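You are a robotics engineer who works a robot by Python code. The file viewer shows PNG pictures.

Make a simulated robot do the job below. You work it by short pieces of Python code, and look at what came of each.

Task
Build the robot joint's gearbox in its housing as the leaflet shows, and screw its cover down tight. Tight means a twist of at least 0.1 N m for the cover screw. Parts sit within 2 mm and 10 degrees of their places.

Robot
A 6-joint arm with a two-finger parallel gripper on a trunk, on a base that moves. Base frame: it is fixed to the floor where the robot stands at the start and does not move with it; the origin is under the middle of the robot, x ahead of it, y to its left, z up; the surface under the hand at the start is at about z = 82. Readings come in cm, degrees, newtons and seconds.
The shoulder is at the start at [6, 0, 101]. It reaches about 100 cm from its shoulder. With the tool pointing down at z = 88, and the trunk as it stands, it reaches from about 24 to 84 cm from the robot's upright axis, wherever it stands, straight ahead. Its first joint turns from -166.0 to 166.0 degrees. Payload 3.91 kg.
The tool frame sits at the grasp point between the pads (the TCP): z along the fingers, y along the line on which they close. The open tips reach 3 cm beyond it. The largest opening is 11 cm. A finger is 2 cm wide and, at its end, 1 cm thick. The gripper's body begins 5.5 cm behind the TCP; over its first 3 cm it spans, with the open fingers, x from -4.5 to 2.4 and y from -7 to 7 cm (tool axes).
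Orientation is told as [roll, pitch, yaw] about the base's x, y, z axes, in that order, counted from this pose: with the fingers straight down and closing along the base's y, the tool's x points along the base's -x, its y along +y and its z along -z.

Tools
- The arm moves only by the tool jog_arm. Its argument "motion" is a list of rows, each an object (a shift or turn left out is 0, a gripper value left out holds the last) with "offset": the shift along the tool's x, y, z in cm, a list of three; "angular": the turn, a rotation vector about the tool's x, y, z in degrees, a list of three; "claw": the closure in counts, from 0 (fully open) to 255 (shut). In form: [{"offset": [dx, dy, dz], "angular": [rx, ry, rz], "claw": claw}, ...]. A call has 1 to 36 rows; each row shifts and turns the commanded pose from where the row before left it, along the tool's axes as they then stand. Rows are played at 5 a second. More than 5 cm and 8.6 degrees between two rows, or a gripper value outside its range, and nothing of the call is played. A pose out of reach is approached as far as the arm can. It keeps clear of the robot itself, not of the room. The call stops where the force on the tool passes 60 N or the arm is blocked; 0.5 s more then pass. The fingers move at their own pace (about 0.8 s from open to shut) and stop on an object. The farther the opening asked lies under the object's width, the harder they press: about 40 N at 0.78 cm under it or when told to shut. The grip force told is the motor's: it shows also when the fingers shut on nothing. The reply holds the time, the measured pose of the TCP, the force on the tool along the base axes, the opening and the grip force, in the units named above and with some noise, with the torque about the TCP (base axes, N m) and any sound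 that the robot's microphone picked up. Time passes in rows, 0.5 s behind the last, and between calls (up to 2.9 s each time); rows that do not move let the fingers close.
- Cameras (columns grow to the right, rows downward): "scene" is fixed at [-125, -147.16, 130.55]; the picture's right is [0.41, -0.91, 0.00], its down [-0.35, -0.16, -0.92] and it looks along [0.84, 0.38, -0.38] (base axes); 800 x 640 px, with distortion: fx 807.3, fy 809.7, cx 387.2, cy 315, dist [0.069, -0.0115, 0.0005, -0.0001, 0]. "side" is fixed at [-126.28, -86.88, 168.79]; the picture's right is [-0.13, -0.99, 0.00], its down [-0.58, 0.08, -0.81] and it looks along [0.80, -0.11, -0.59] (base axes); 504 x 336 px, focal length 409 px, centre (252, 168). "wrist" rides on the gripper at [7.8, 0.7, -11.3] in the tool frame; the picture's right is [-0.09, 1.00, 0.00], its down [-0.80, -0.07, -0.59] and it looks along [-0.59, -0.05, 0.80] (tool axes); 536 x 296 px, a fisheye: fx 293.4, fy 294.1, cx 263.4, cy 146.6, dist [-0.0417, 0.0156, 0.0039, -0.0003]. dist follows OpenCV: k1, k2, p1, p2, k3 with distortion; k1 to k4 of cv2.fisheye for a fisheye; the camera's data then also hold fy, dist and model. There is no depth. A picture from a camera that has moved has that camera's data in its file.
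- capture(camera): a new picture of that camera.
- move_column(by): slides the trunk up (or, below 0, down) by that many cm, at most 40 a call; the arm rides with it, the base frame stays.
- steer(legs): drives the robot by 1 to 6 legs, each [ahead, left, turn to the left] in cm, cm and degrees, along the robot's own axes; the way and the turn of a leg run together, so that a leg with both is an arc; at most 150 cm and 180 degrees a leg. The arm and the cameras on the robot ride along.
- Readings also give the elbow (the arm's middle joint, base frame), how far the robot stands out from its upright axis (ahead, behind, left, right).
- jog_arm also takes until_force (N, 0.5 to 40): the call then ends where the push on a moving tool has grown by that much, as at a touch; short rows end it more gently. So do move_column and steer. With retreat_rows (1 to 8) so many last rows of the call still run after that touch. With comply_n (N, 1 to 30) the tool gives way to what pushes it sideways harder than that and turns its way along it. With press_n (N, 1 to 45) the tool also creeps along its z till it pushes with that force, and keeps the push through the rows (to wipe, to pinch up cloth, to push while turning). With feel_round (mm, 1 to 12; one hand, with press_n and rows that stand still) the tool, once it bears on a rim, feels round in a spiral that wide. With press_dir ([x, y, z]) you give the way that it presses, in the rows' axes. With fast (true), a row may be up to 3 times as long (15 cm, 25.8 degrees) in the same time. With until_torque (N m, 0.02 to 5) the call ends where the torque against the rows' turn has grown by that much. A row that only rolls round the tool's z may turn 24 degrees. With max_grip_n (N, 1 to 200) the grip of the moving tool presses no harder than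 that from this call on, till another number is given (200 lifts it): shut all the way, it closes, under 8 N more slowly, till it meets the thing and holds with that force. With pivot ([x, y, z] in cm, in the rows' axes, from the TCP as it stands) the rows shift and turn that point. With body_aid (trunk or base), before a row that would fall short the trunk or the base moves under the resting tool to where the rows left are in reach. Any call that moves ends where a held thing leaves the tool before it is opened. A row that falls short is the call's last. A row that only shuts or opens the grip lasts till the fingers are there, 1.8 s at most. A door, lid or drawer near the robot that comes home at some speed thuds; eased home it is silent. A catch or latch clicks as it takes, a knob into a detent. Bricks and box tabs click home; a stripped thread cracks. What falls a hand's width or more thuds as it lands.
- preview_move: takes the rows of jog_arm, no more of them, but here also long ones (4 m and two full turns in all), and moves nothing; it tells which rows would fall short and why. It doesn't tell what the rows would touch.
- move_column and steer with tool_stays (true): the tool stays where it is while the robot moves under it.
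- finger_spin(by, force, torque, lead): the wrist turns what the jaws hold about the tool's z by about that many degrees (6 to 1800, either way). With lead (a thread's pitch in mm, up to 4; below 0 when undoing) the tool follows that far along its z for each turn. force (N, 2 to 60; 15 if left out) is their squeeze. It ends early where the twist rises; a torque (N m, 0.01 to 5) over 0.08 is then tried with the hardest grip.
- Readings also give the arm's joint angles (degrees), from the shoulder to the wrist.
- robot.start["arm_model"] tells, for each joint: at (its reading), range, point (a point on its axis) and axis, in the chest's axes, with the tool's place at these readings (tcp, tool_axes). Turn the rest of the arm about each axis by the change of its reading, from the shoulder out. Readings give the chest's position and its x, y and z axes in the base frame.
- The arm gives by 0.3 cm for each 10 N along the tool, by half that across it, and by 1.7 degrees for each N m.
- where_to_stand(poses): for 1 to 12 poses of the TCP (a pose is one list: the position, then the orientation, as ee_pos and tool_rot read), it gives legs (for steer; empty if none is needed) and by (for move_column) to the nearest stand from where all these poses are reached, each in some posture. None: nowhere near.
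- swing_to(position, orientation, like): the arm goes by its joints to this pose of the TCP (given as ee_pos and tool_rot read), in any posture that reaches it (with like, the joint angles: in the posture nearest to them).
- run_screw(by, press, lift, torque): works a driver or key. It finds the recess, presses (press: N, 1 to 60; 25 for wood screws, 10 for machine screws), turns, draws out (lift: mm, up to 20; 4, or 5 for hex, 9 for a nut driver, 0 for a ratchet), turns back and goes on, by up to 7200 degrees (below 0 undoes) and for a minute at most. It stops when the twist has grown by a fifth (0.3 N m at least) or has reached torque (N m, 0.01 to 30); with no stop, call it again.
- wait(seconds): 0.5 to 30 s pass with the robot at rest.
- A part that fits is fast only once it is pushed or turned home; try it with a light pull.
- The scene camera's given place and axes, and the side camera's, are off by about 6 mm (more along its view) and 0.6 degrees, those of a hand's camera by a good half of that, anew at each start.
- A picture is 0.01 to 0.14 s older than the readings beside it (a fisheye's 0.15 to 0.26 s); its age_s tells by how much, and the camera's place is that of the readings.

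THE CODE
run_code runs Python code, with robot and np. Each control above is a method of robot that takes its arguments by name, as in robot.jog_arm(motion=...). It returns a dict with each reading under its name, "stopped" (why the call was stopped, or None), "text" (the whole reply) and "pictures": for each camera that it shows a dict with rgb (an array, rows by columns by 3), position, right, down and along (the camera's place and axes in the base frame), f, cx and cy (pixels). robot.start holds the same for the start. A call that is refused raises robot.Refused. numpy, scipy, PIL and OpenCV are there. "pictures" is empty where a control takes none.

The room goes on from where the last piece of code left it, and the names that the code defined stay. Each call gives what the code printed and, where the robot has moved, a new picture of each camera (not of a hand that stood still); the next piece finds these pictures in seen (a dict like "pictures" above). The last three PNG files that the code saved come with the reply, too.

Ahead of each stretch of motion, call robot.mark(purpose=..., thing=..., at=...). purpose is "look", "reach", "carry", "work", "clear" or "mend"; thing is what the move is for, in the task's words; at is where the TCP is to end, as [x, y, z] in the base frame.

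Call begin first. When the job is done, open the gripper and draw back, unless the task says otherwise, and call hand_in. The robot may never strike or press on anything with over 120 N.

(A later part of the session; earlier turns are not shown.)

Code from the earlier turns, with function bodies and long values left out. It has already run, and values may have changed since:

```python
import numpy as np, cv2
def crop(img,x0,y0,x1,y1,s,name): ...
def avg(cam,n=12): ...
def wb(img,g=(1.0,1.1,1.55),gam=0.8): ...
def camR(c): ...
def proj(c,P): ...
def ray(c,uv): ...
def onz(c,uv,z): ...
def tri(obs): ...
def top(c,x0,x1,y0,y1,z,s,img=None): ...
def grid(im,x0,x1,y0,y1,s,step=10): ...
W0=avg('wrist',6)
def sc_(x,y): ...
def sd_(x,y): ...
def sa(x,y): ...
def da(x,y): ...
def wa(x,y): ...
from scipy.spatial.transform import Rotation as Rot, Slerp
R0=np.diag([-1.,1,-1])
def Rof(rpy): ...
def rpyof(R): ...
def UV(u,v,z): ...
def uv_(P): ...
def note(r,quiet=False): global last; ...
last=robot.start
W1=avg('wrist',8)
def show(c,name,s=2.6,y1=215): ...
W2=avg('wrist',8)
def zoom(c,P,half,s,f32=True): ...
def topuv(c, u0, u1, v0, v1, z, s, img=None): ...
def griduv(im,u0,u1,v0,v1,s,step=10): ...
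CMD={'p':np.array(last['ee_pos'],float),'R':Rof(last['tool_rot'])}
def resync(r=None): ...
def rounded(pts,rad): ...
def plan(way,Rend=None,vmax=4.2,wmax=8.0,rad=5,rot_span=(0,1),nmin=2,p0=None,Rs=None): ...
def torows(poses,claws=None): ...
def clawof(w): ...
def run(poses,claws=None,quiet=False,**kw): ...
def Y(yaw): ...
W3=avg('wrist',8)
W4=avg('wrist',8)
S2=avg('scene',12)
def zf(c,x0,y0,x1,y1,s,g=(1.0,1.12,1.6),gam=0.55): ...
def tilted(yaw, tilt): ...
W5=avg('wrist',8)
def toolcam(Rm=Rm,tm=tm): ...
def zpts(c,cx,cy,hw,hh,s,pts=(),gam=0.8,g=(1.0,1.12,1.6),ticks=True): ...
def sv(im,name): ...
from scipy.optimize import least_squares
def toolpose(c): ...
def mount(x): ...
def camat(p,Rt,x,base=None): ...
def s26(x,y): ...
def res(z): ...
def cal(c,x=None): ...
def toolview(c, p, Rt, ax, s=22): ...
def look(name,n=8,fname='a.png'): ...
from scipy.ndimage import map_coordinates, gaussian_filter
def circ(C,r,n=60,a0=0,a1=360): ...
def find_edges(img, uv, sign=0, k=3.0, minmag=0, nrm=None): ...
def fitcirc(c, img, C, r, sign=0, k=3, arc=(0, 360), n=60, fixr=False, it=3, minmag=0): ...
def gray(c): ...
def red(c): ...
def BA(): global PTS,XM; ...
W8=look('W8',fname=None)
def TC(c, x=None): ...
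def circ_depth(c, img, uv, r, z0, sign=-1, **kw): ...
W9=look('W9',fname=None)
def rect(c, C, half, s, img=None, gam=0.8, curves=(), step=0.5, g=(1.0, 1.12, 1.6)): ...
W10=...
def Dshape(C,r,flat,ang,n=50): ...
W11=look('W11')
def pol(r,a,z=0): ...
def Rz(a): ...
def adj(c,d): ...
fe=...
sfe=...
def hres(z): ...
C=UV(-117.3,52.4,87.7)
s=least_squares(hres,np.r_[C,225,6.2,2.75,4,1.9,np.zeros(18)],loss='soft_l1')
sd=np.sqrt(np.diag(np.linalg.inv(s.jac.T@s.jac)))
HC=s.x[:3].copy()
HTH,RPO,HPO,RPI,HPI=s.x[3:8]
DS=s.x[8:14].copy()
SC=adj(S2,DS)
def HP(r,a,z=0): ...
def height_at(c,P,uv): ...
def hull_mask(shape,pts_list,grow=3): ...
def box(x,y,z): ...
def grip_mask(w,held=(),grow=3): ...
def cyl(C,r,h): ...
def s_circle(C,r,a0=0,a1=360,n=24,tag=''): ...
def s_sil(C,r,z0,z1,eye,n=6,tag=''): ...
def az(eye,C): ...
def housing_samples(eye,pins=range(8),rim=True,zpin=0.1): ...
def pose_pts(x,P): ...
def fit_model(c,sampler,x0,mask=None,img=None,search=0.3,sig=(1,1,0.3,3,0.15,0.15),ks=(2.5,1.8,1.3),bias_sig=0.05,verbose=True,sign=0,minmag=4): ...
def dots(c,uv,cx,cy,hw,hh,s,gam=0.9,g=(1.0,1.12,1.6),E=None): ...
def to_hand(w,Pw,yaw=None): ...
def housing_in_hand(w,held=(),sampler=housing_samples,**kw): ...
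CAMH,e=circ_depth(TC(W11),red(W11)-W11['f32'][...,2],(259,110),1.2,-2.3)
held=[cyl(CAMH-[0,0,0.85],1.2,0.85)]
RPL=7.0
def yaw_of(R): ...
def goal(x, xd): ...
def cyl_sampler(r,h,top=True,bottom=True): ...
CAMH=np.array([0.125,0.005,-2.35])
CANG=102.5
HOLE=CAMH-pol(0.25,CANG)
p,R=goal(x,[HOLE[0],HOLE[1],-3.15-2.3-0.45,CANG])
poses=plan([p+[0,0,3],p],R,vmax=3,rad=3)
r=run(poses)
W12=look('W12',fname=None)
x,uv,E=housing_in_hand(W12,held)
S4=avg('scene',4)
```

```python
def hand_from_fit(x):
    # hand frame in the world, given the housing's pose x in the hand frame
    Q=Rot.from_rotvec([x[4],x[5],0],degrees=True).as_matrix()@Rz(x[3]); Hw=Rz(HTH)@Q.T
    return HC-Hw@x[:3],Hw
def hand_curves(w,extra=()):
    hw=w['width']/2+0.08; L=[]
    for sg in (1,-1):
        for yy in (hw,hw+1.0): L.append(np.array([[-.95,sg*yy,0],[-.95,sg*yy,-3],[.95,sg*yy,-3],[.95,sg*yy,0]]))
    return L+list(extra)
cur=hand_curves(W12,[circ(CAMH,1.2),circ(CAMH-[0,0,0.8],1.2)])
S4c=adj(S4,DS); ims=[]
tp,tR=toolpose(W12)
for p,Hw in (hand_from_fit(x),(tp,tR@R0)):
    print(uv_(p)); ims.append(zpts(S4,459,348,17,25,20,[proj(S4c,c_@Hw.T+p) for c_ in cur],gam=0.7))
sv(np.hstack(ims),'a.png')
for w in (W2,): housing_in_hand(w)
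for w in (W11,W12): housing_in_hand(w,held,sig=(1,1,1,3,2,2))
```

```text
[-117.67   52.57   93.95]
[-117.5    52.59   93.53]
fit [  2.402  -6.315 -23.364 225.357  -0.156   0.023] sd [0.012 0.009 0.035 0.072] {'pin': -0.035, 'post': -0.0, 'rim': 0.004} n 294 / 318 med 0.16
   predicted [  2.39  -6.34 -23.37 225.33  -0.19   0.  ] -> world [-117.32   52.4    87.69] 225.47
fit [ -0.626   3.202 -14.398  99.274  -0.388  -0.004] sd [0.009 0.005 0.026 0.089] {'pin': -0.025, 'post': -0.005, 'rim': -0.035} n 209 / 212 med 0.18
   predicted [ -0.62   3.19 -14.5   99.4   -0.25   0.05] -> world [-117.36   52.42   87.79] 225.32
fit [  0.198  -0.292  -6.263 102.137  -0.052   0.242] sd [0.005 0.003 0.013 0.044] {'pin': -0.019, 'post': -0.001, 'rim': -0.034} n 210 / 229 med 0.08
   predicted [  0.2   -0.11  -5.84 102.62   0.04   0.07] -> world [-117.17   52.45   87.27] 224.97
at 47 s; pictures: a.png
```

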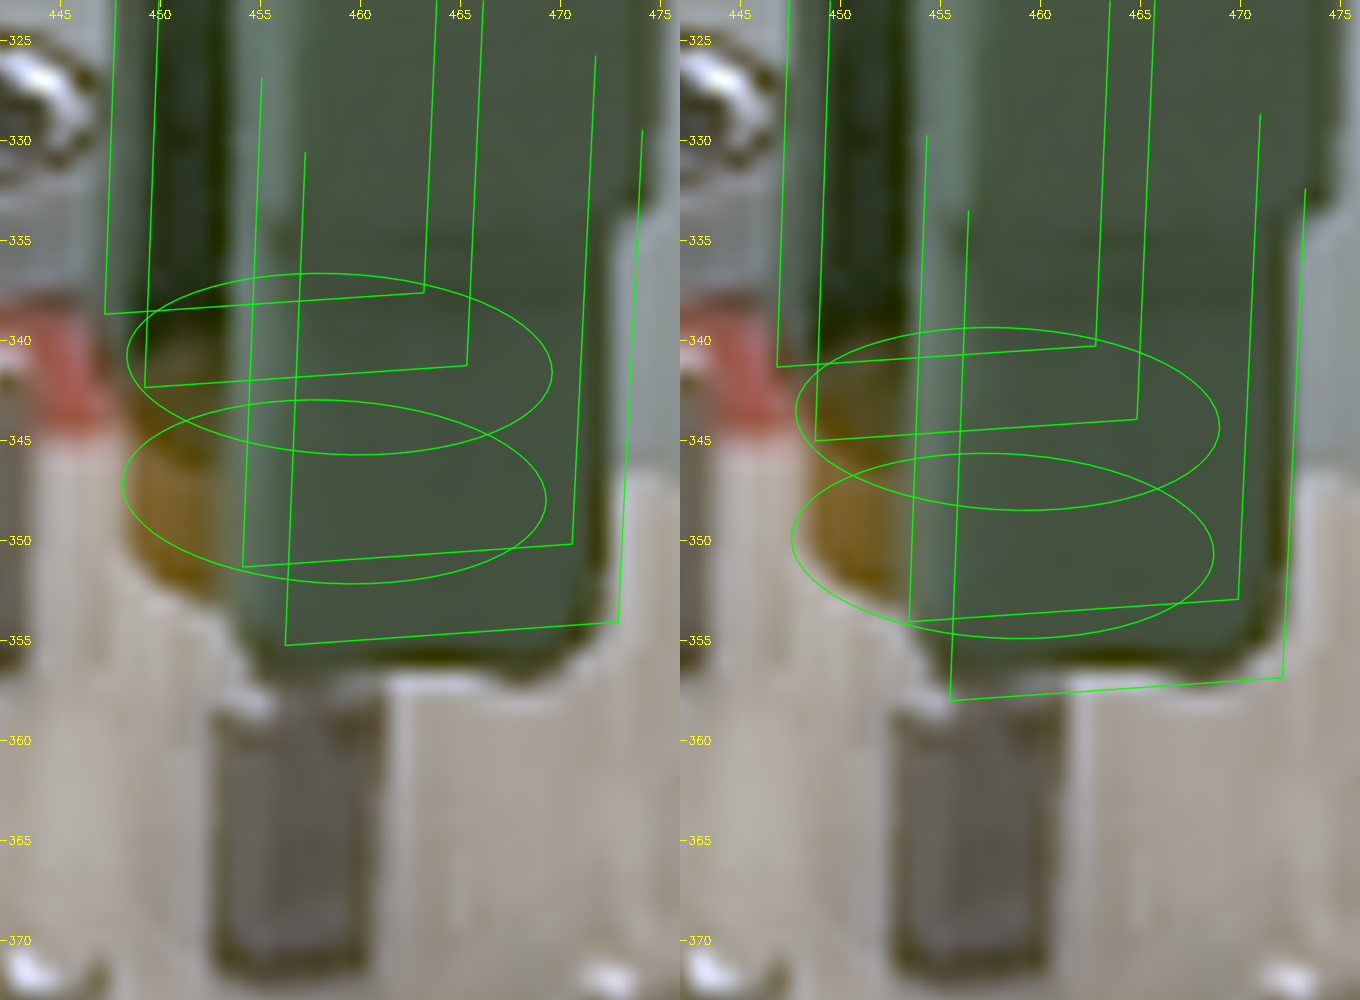

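```python
def down(steps,shift=(0,0,0),R=None,**kw):
    p0=CMD['p'].copy(); R=CMD['R'] if R is None else R; z=np.cumsum(steps)
    return run([(p0+np.array(shift,float)-[0,0,zz],R) for zz in z],**kw)
def brief(r): print('   ',r['stopped'],[l for l in r['text'].split('\n') if 'sound' in l or 'hear' in l or 'mean' in l])
_run=run
def run(poses,claws=None,quiet=False,**kw):
    for i in range(0,len(poses),36):
        ch=poses[i:i+36]; rows=torows(ch,None if claws is None else claws[i:i+36]); off=np.array(last['ee_pos'])-CMD['p']
        r=note(robot.jog_arm(motion=rows,**kw),quiet)
        extra={k:v for k,v in r.items() if k not in ('stopped','text','time_s','ee_pos','tool_rot','ft_force','torque','width','gripper_force','joint angles','elbow','trunk travel left (down, up)','robot x, y, heading','stands out','chest position','chest axes','pictures')}
        if extra: print('   ',extra)
        if r['stopped'] or 'press_n' in kw or 'comply_n' in kw:
            CMD['p']=np.array(r['ee_pos'],float); CMD['R']=Y(r['tool_rot'][2]) if np.abs(rpyof(ch[-1][1])[:2]).max()<0.01 else Rof(r['tool_rot']); return r
        CMD['p'],CMD['R']=ch[-1][0].copy(),ch[-1][1].copy()
    if not quiet: print('   err vs cmd',np.round(np.array(r['ee_pos'])-CMD['p'],2),'rot',np.round(np.array(r['tool_rot'])-rpyof(CMD['R']),2))
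    return r
p,R=goal(x,[HOLE[0]+0.005,HOLE[1],x[2],CANG])
r=down([0.2,0.35,0.3,0.2,0.2,0.2,0.3,0.35,0.35,0.25,0.2,0.15,0.15],shift=p-CMD['p'],R=R,until_force=5)
W13=look('W13',fname=None); x,uv,E=housing_in_hand(W13,held); sv(dots(W13,uv,262,110,140,95,5,1.0,(0.95,1.03,1.35)),'a.png')
S4=avg('scene',4); sv(zpts(S4,457,360,40,35,12,gam=0.8),'b.png')
```

```text
stop: stopped in row 13: the force on the tool changed by as much as was asked; the commanded pose now lies on the row's line, as far along as the tool got | t 49.9 pos [-46.08, -120.22, 90.97] uv [-117.59   52.42   90.97] rot [0.0, -0.1, 122.4] F [-1.3, -2.2, -0.3] T [-0.03, 0.05, 0.03] w 2.21 g 39.9
    {"joints allow a turn about the tool's z of": [0.0, -340.0], 'stopped in row 13': "the force on the tool changed by as much as was asked; the commanded pose now lies on the row's line, as far along as the tool got"}
W13 pic tool [-117.6    52.62   90.92] [  0.04  -0.07 122.41] vs reading [ 0.14 -0.14 -0.05]
fit [  0.225  -0.26   -3.18  102.99   -0.123   0.127] sd [0.004 0.002 0.01  0.035] {'pin': -0.015, 'post': -0.002, 'rim': -0.043} n 189 / 207 med 0.08
   predicted [  0.26  -0.2   -3.23 103.04  -0.04   0.07] -> world [-117.3    52.46   87.74] 225.4
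scene noise 0.6088732
at 50 s; pictures: scene, wrist, side, a.png, b.png
```

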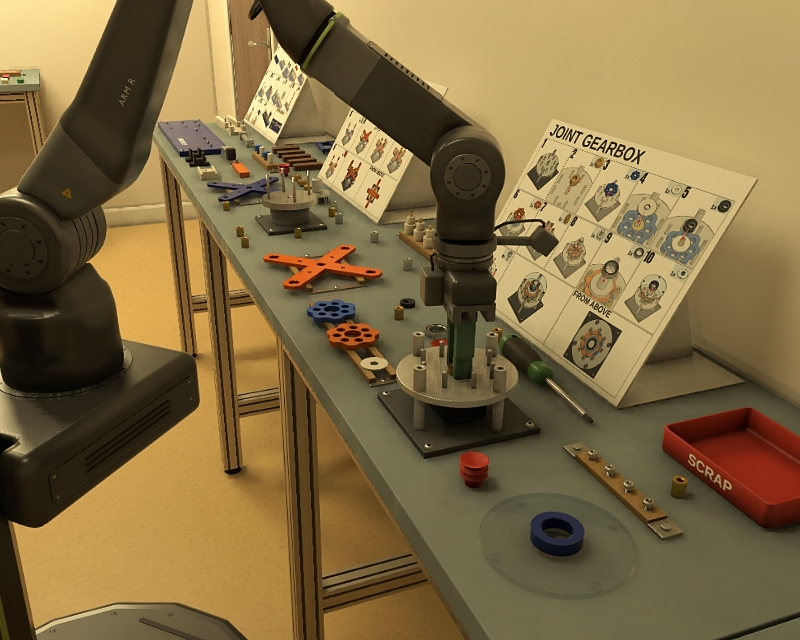

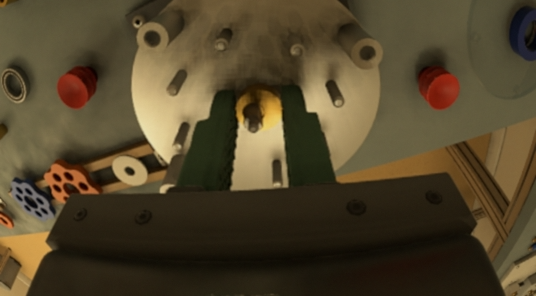

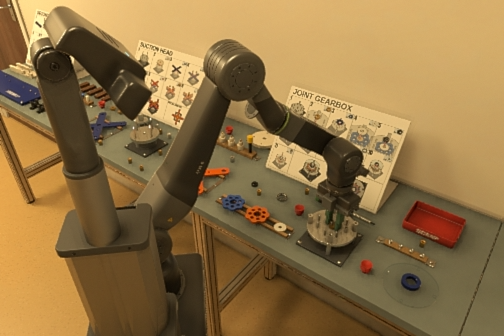

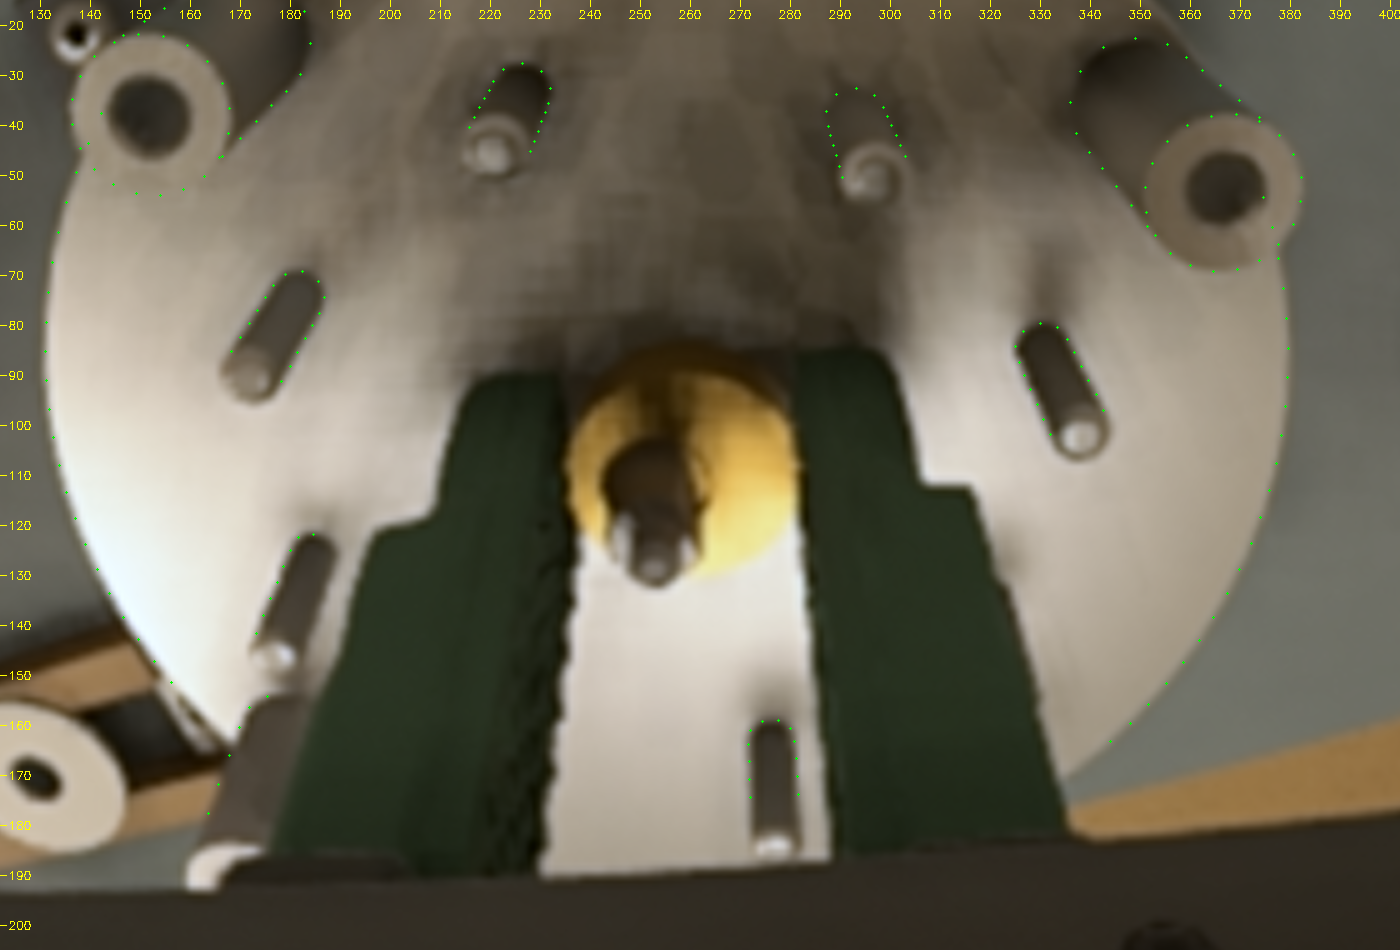

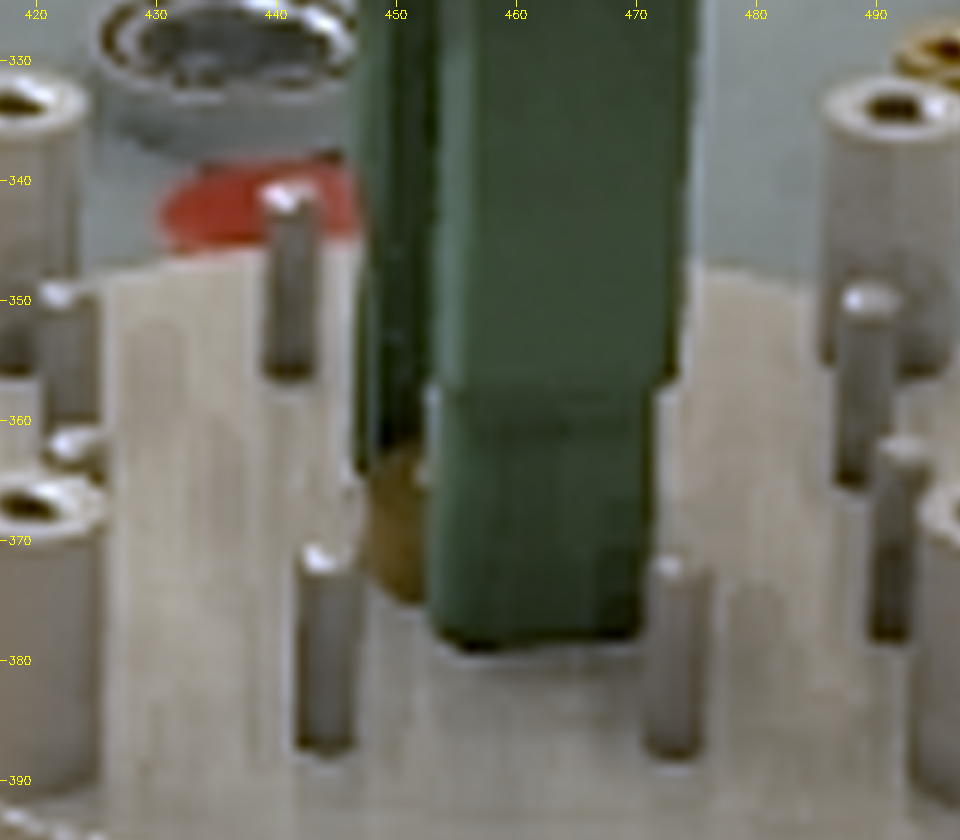

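```python
def cycloid(rr=0.77,e=0.25,R=4.2,n=210):
    t=np.linspace(0,2*np.pi,n,endpoint=False)
    P=np.stack([R*np.cos(t)-e*np.cos(8*t),R*np.sin(t)-e*np.sin(8*t),0*t],1)
    T=np.stack([-R*np.sin(t)+8*e*np.sin(8*t),R*np.cos(t)-8*e*np.cos(8*t),0*t],1); T/=np.linalg.norm(T,axis=1,keepdims=True)
    N=np.stack([T[:,1],-T[:,0],0*t],1); return P-rr*N,N,T
C11=cal(W11)
Pb=onz(C11,s26(190,340),83.8); Po=onz(C11,s26(318,297),83.8); print(uv_(Pb),uv_(Po))
print(uv_(onz(SC,(295+370/10-.5,285+240/10-.5),83.8)),uv_(onz(SC,(295+577/10-.5,285+487/10-.5),83.8)))
cur=lambda C,a:[cycloid()[0]@Rz(a).T+C]
sv(np.hstack([rect(C11,Pb,4.5,75,curves=[circ(Pb,1.2),circ(Pb,2.2),circ(Pb,3.2),circ(Pb,3.7)],step=1),rect(C11,Po,4.5,75,curves=[circ(Po,1.2),circ(Po,2.2),circ(Po,3.2),circ(Po,3.7)],step=1)]),'a.png')
Pb2=onz(SC,(295+370/10-.5,285+240/10-.5),83.8); Po2=onz(SC,(295+577/10-.5,285+487/10-.5),83.8)
sv(np.hstack([rect(SC,P,4.5,75,curves=[circ(P,1.2),circ(P,2.2),circ(P,3.2),circ(P,3.7)],step=1) for P in (Pb2,Po2)]),'b.png')
```

```text
[-85.77  47.39  83.8 ] [-95.13  47.37  83.8 ]
[-85.81  47.07  83.8 ] [-95.2   47.14  83.8 ]
at 50 s; pictures: a.png, b.png
```

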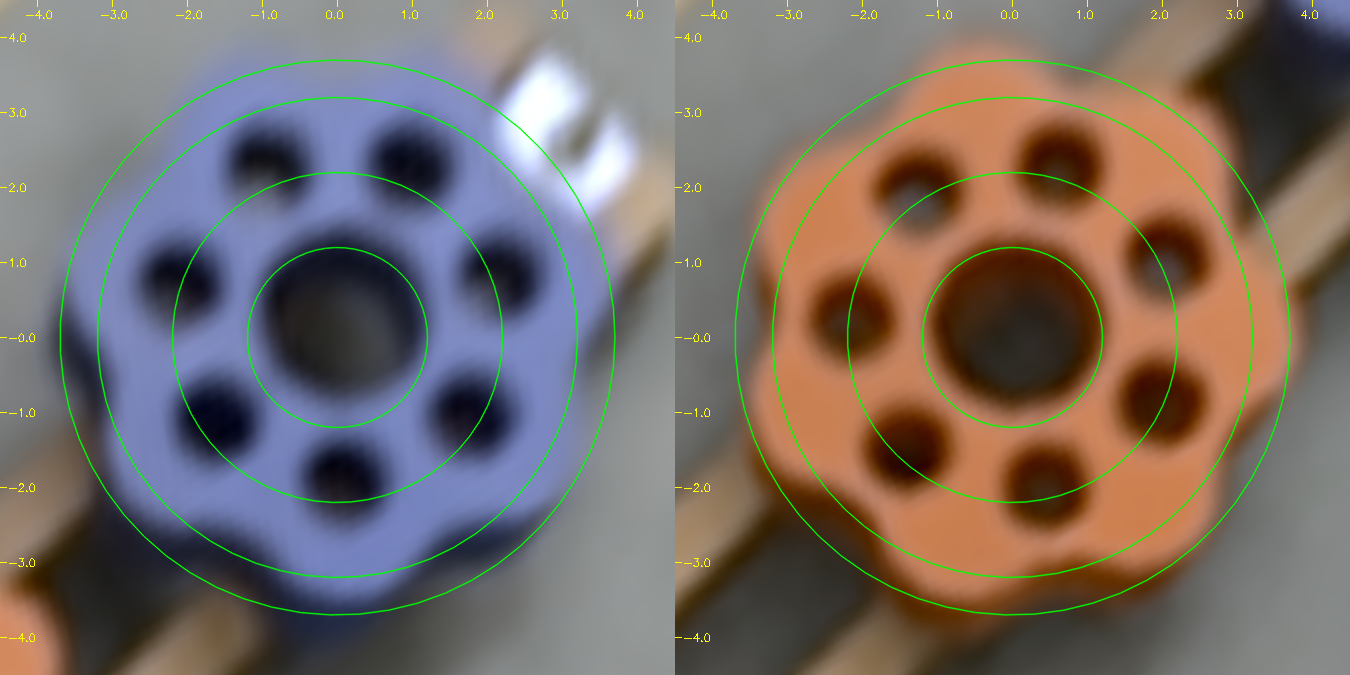

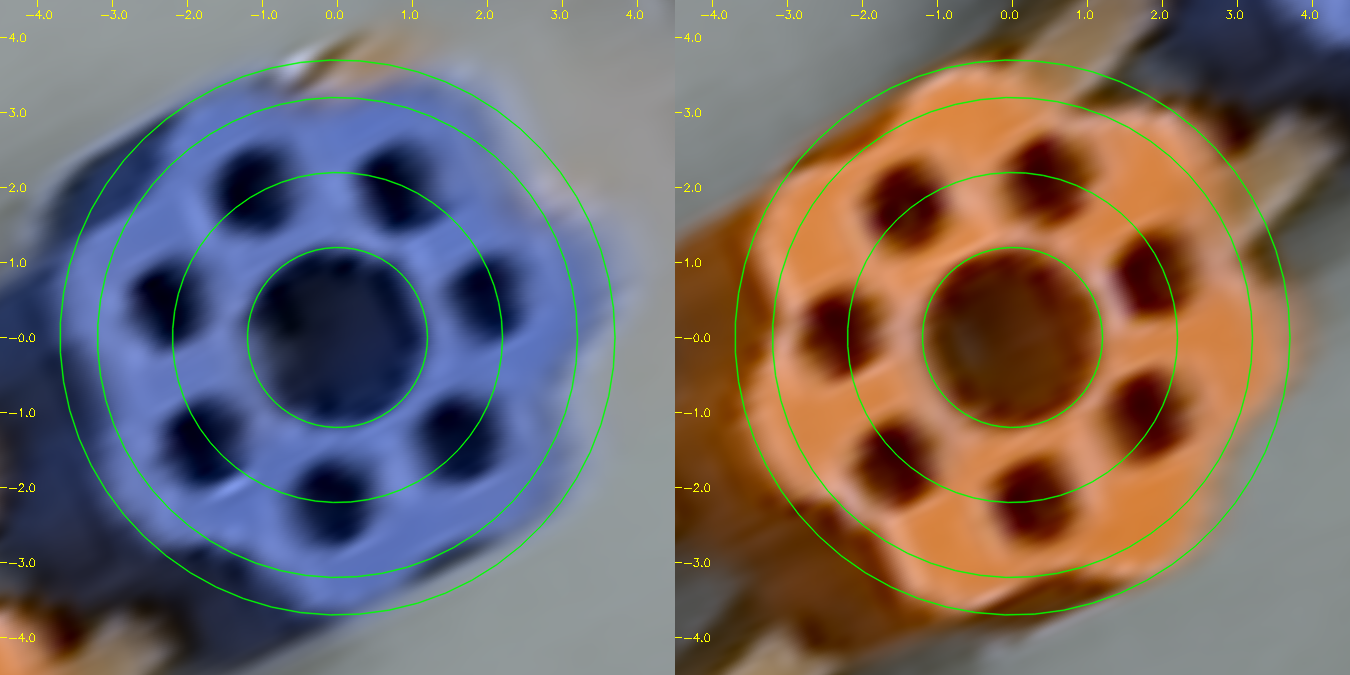

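```python
def disc_sampler(holes_at_lobe,rr=0.8,zmode=True,h=0.8):
    def f(eye):
        P,N,T=cycloid(rr); S=[(P[i],N[i],T[i],'out') for i in range(len(P))]
        for k in range(7): S+=s_circle(pol(2.2,360/7*(k+0.5*holes_at_lobe)),0.58,n=12,tag='hole')
        S+=s_circle([0,0,0],1.22,n=30,tag='bore')
        return S
    return f
def xworld(w,x):
    tp,tR=toolpose(w); return tp+tR@R0@x[:3], x[3]+rpyof(tR)[2]
def fit_in_hand(w,sampler,Pw,yaw,held=(),**kw):
    c0,y0=to_hand(w,Pw,yaw); tp,tR=toolpose(w); up=R0@tR.T@[0,0,1]
    x0=np.r_[c0,y0,-np.degrees(up[1]),np.degrees(up[0])]
    x,uv,E=fit_model(TC(w),sampler,x0,grip_mask(w,held),**kw); P,a=xworld(w,x); print('   -> world',uv_(P),round(a%360,2)); return x,uv,E
BLUE=UV(-85.8,47.15,83.8); BANG=90.
x_,uv,E=fit_model(SC,disc_sampler(1),np.r_[BLUE,BANG],sig=(1,1,0.05,5,.1,.1)); BLUE=x_[:3]; BANG=x_[3]
ORG=UV(-95.2,47.2,83.8); x_,uv,E=fit_model(SC,disc_sampler(0),np.r_[ORG,179],sig=(1,1,0.05,5,.1,.1)); ORG=x_[:3]; OANG=x_[3]
robot.mark(purpose='clear',thing='brass cam',at=list(CMD['p']+[0,0,5]))
p0=CMD['p'].copy(); r=run([(p0,CMD['R'])],[clawof(3.4)],quiet=True)
yaw=BANG-4*360/7-22.5; print(yaw)
robot.mark(purpose='reach',thing='blue disc',at=list(BLUE+[0,0,2.35]))
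tgt=BLUE+[0,0,4.6]-Rz(yaw)@[0.23,0,0]
poses=plan([p0+[0,0,6],np.r_[tgt[:2],94],tgt],Y(yaw),rot_span=(0.1,0.9),rad=3.5)
print(len(poses),robot.preview_move(motion=torows(poses))['text'])
cl=[None]*len(poses); cl[4]=clawof(8.2)
r=run(poses,cl)
W14=look('W14',fname=None); x,uv,E=fit_in_hand(W14,disc_sampler(1),BLUE,BANG,sig=(1,1,0.3,5,.15,.15))
sv(dots(W14,uv,262,100,110,80,6),'a.png')
```

```text
fit [-27.422 -93.957  83.799  90.894  -0.005   0.018] sd [0.103 0.056 0.049 0.287] {'bore': -0.044, 'hole': -0.022, 'out': 0.044} n 317 / 324 med 0.11
fit [ -34.012 -100.663   83.795  177.59     0.027   -0.008] sd [0.097 0.049 0.05  0.232] {'bore': -0.041, 'hole': -0.023, 'out': 0.045} n 317 / 324 med 0.07
    {'mean force': [-0.52, -0.41, 0.0], "joints allow a turn about the tool's z of": [0.0, -340.0]}
-137.3198929666502
19 every row is in reach
stop: None | t 55.5 pos [-27.12, -93.69, 88.27] uv [-85.43  47.07  88.27] rot [0.2, 0.1, -137.2] F [-0.6, -0.9, 0.2] T [0.01, 0.03, -0.04] w 8.19 g 0.0
    {"joints allow a turn about the tool's z of": [60.0, -280.0]}
   err vs cmd [ 0.13  0.11 -0.13] rot [0.2  0.1  0.12]
W14 pic tool [-85.4   47.29  88.29] [   0.11    0.07 -137.22] vs reading [ 0.17 -0.14  0.02]
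fit [  0.541  -0.117  -4.079 231.584  -0.095  -0.104] sd [0.068 0.013 0.121 0.335] {'bore': -0.027, 'hole': -0.045, 'out': -0.058} n 73 / 324 med 0.29
   -> world [-85.93  47.16  84.21] 94.36
at 56 s; pictures: scene, wrist, side, a.png
```

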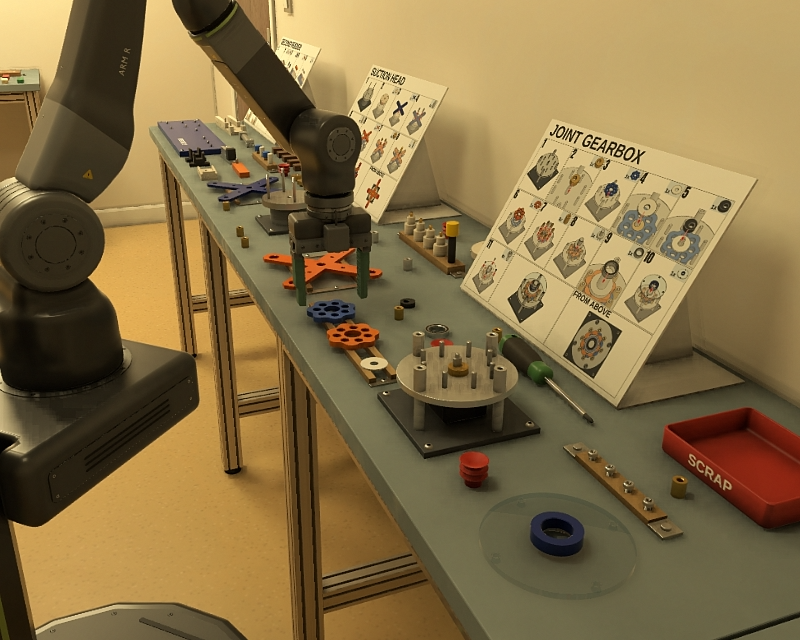

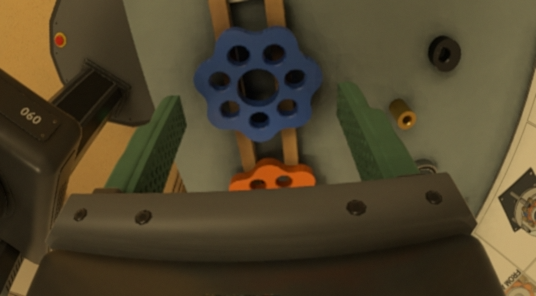

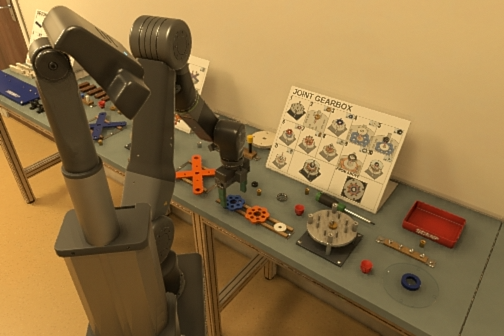

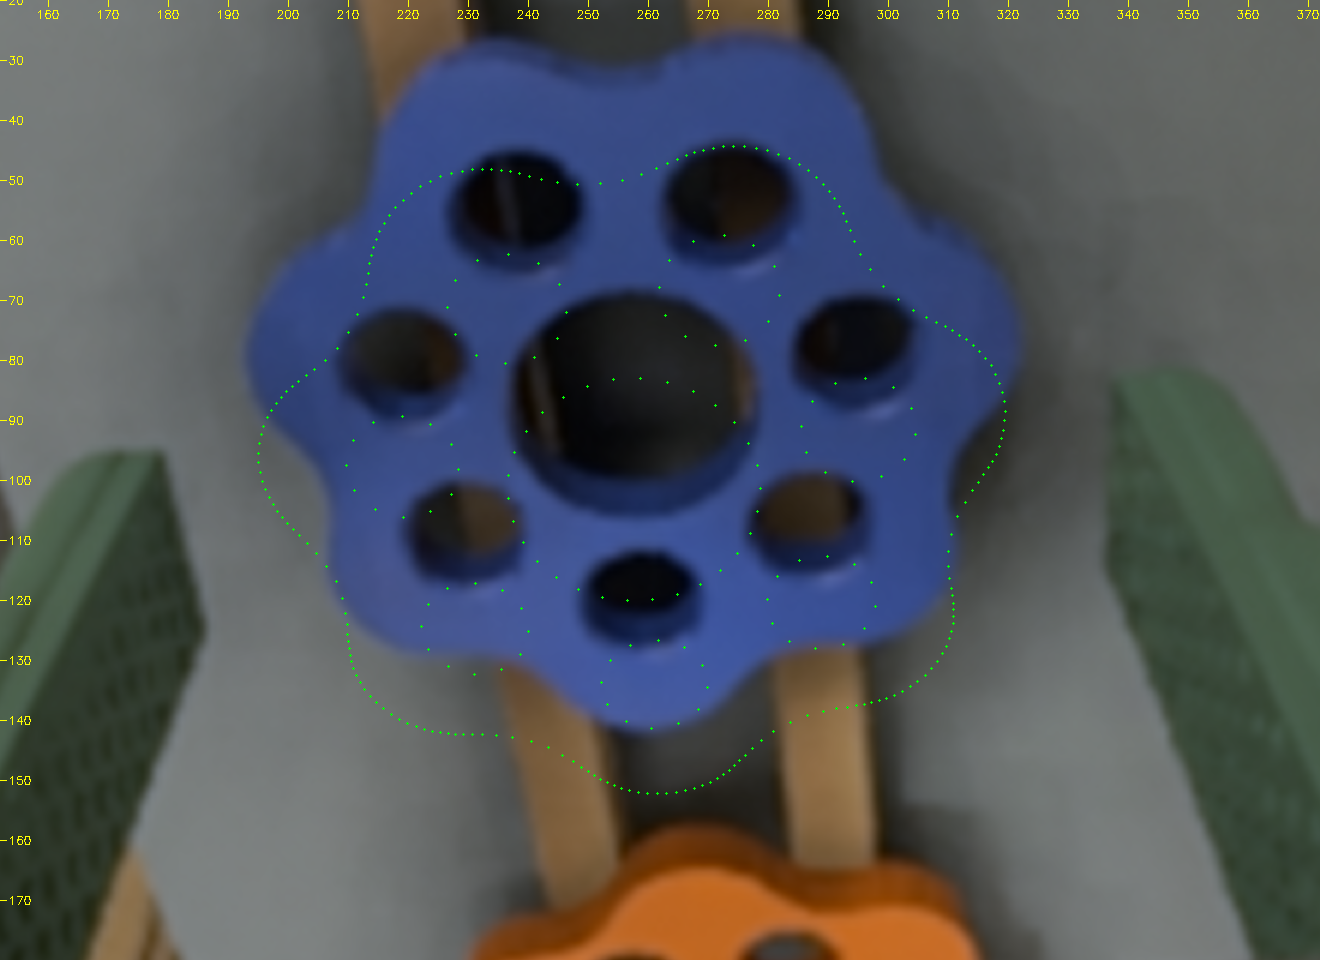

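```python
def fit_at(w,sampler,uv0,z,yaw,held=(),mask=True,**kw):
    h=TC(w); tp,tR=toolpose(w); up=R0@tR.T@[0,0,1]
    x0=np.r_[onz(h,uv0,z),yaw,-np.degrees(up[1]),np.degrees(up[0])]
    x,uv,E=fit_model(h,sampler,x0,grip_mask(w,held) if mask else None,**kw); P,a=xworld(w,x); print('   -> world',uv_(P),round(a%360,2)); return x,uv,E
x,uv,E=fit_at(W14,disc_sampler(1,0.76),(258,87.3),-4.5,228.1,search=0.1,sig=(1,1,0.5,5,.15,.15),ks=(3,2,1.5,1.3))
sv(dots(W14,uv,260,88,75,68,8),'a.png')
```

```text
fit [ -0.165  -0.069  -4.512 228.355  -0.014  -0.484] sd [0.026 0.005 0.061 0.124] {'bore': -0.019, 'hole': 0.023, 'out': 0.018} n 290 / 324 med 0.25
   -> world [-85.23  47.24  83.78] 91.13
at 56 s; pictures: a.png
```

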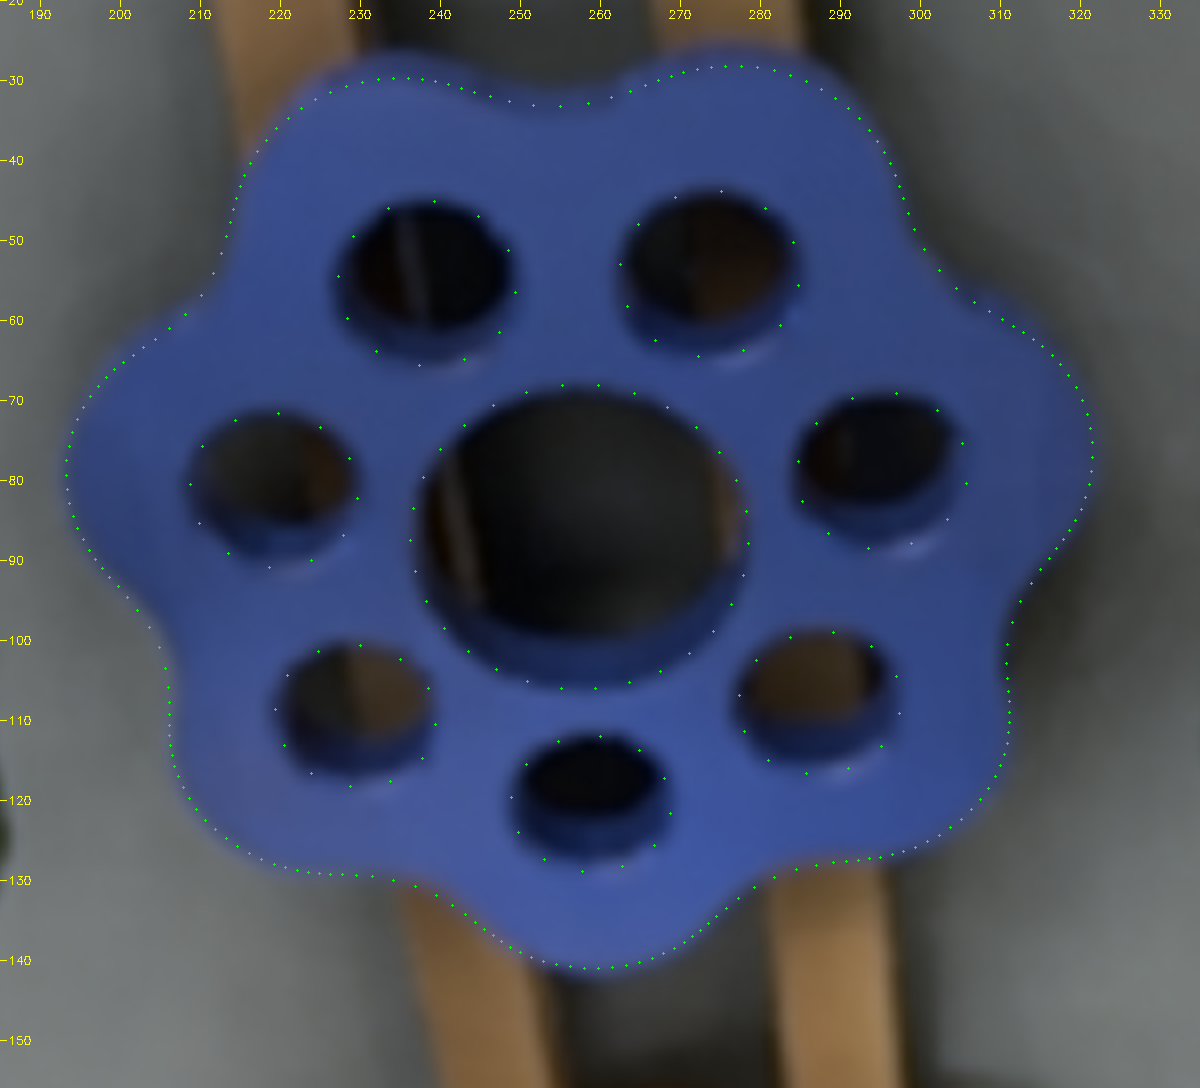

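```python
def blue(w): return w['f32'][...,2]-0.45*w['f32'][...,0]-0.3*w['f32'][...,1]
def fit_outline(c,img,x,h=0.8,e=0.25,rr=0.75,mask=None):
    x=np.array(x,float); z=np.r_[x[0],x[1],x[3],e,rr,h]
    eye=(np.array(c['position'])-x[:3])@Rz(x[3])
    P,N,T=cycloid(rr,e); d=eye[:2]-P[:,:2]; facing=(d*N[:,:2]).sum(1)/np.linalg.norm(d,axis=1)>0
    def pts(z):
        P,N,T=cycloid(z[4],z[3]); P=P-facing[:,None]*np.array([0,0,z[5]]); y=x.copy(); y[0],y[1],y[3]=z[:3]
        return proj(c,pose_pts(y,P)),proj(c,pose_pts(y,P+0.01*T)),proj(c,pose_pts(y,P+0.01*N))
    for k in (3,2,1.5):
        uv,ut,un=pts(z); t=ut-uv; t/=np.linalg.norm(t,axis=1,keepdims=True); n=np.stack([t[:,1],-t[:,0]],1); n*=np.sign(((un-uv)*n).sum(1))[:,None]
        E,_,w=find_edges(img,uv,-1,k,0,n); ok=w>0.3*np.median(w)
        if mask is not None: ok&=~mask[np.clip(np.round(uv[:,1]).astype(int),0,295),np.round(uv[:,0]).astype(int)]
        s=least_squares(lambda z:((pts(z)[0]-E)*n).sum(1)[ok]/0.3,z,loss='cauchy'); z=s.x
    print('x,y,ang,e,rr,h',z,'med',np.median(abs(s.fun))*0.3); return z,pts(z)[0]
z,uv=fit_outline(TC(W14),blue(W14),x)
sv(dots(W14,uv,260,88,75,68,8),'a.png')
S5=avg('scene',6); S5c=adj(S5,DS)
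sv(zpts(S5,457,365,22,16,25,[proj(S5c,circ(HP(0.25,0,0.8),1.2)),proj(S5c,circ(HP(0.25,0,0.0),1.2))]),'b.png')
xc,_,_=fit_model(S5c,cyl_sampler(1.2,0.8),np.r_[HP(0.25,0,0.8),0],search=0.1,sig=(1,1,0.02,1e-3,0.01,0.01),bias_sig=0.02); print('cam in housing',(xc[:3]-HC)@Rz(HTH))
```

```text
x,y,ang,e,rr,h [ -0.148  -0.064 228.336   0.287   0.756   0.766] med 0.11522082180542645
scene noise 0.6697977
fit [ -46.126 -120.276   88.492   -0.       0.      -0.   ] sd [0.041 0.018 0.02  0.001] {'c': -0.011} n 69 / 76 med 0.09
cam in housing [0.319 0.018 0.8  ]
at 56 s; pictures: a.png, b.png
```

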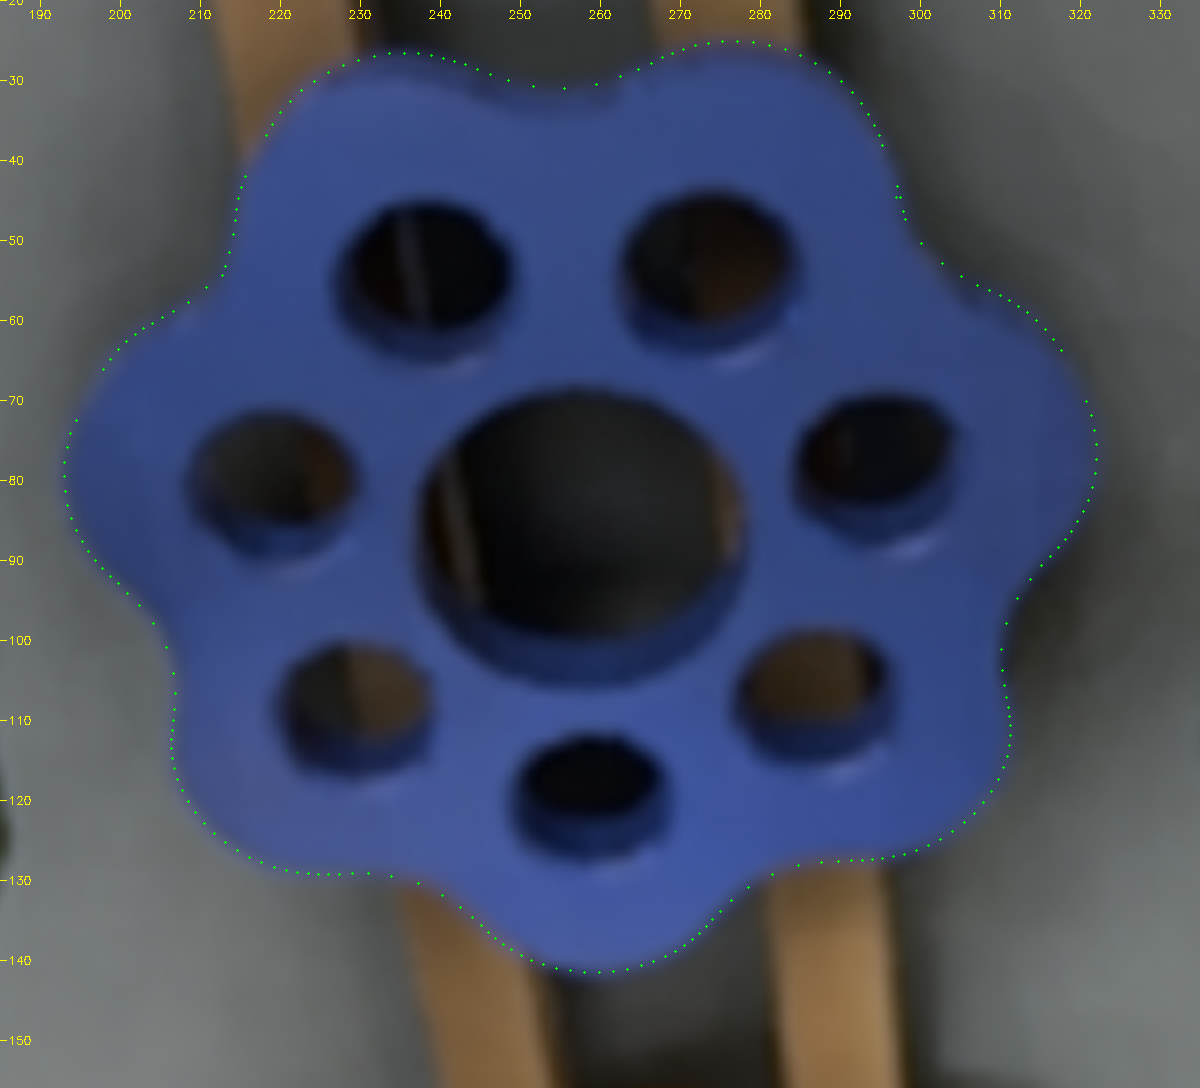

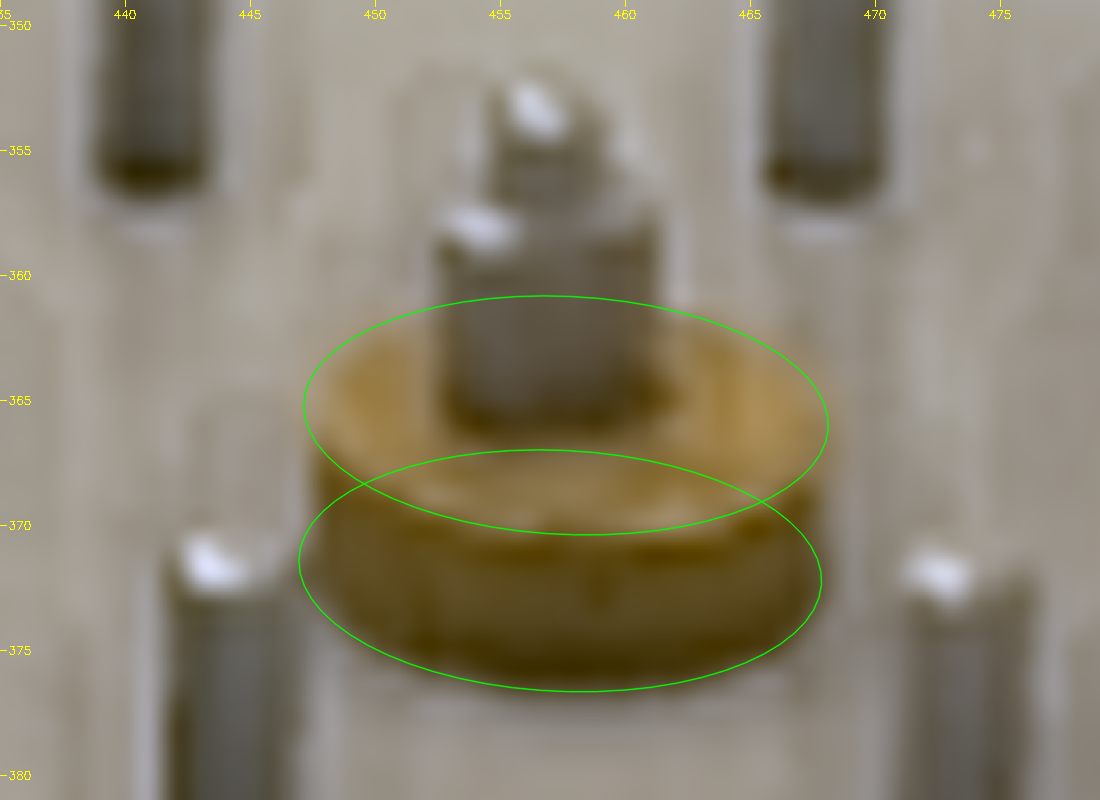

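```python
EC=0.3
_cy=cycloid
def cycloid(rr=0.756,e=0.295,R=4.2,n=210): return _cy(rr,e,R,n)
def disc_sampler(holes_at_lobe,rr=0.756,h=0.78,bore=True):
    def f(eye):
        P,N,T=cycloid(rr); S=[]
        for i in range(len(P)):
            d=eye[:2]-P[i,:2]; S.append((P[i]-([0,0,h] if d@N[i,:2]>0 else 0),N[i],T[i],'out'))
        for k in range(7): S+=s_circle(pol(2.2,360/7*(k+0.5*holes_at_lobe)),0.58,n=12,tag='hole')
        if bore: S+=s_circle([0,0,0],1.22,n=30,tag='bore')
        return S
    return f
def support(ang):
    P=cycloid(n=2100)[0]@Rz(ang).T; return P[P[:,1].argmax()],P[P[:,1].argmin()]
a,b=support(22.5); print(a,b,a[1]-b[1]); yc=-(a[1]+b[1])/2
x,uv,E=fit_at(W14,disc_sampler(1),(258,87.3),-4.5,228.3-4*360/7,search=0,sig=(1,1,0.2,5,.15,.15))
p,R=goal(x,[0.277,yc,-2.35,22.5]); print(uv_(p),rpyof(R))
poses=plan([p+[0,0,1.0],p],R,vmax=0.6,rad=0.5)
r=run(poses,[clawof(7.8)]+[None]*(len(poses)-1),until_force=5)
W15=look('W15',fname=None); x,uv,E=fit_at(W15,disc_sampler(1),proj(TC(W15),[0.277,yc,-2.35]),-2.35,22.5,search=0.3,sig=(1,1,0.2,5,.15,.15))
sv(dots(W15,uv,260,110,100,75,6.5),'a.png')
```

```text
[-0.442  3.702  0.   ] [-0.729 -3.636  0.   ] 7.3378124753911225
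fit [-0.1   -0.073 -4.629 22.668  0.059 -0.572] sd [0.021 0.005 0.046 0.097] {'bore': -0.011, 'hole': 0.036, 'out': 0.02} n 318 / 324 med 0.11
   -> world [-85.29  47.23  83.66] 245.44
[-85.22  47.03  86.12] [   0.       0.    -137.152]
stop: None | t 57.2 pos [-26.9, -93.39, 86.02] uv [-85.06  47.02  86.02] rot [0.1, 0.1, -137.2] F [-0.4, 0.8, -0.2] T [0.02, 0.02, 0.02] w 7.81 g 0.1
    {"joints allow a turn about the tool's z of": [60.0, -280.0]}
   err vs cmd [ 0.1   0.13 -0.1 ] rot [ 0.1   0.1  -0.05]
W15 pic tool [-85.05  47.05  86.12] [   0.04    0.14 -137.23] vs reading [ 0.03 -0.02  0.1 ]
fit [ 0.219  0.083 -2.546 22.63   0.131 -0.135] sd [0.022 0.004 0.038 0.099] {'bore': -0.012, 'hole': 0.054, 'out': 0.022} n 293 / 314 med 0.09
   -> world [-85.26  47.13  83.57] 245.4
at 57 s; pictures: scene, wrist, side, a.png
```

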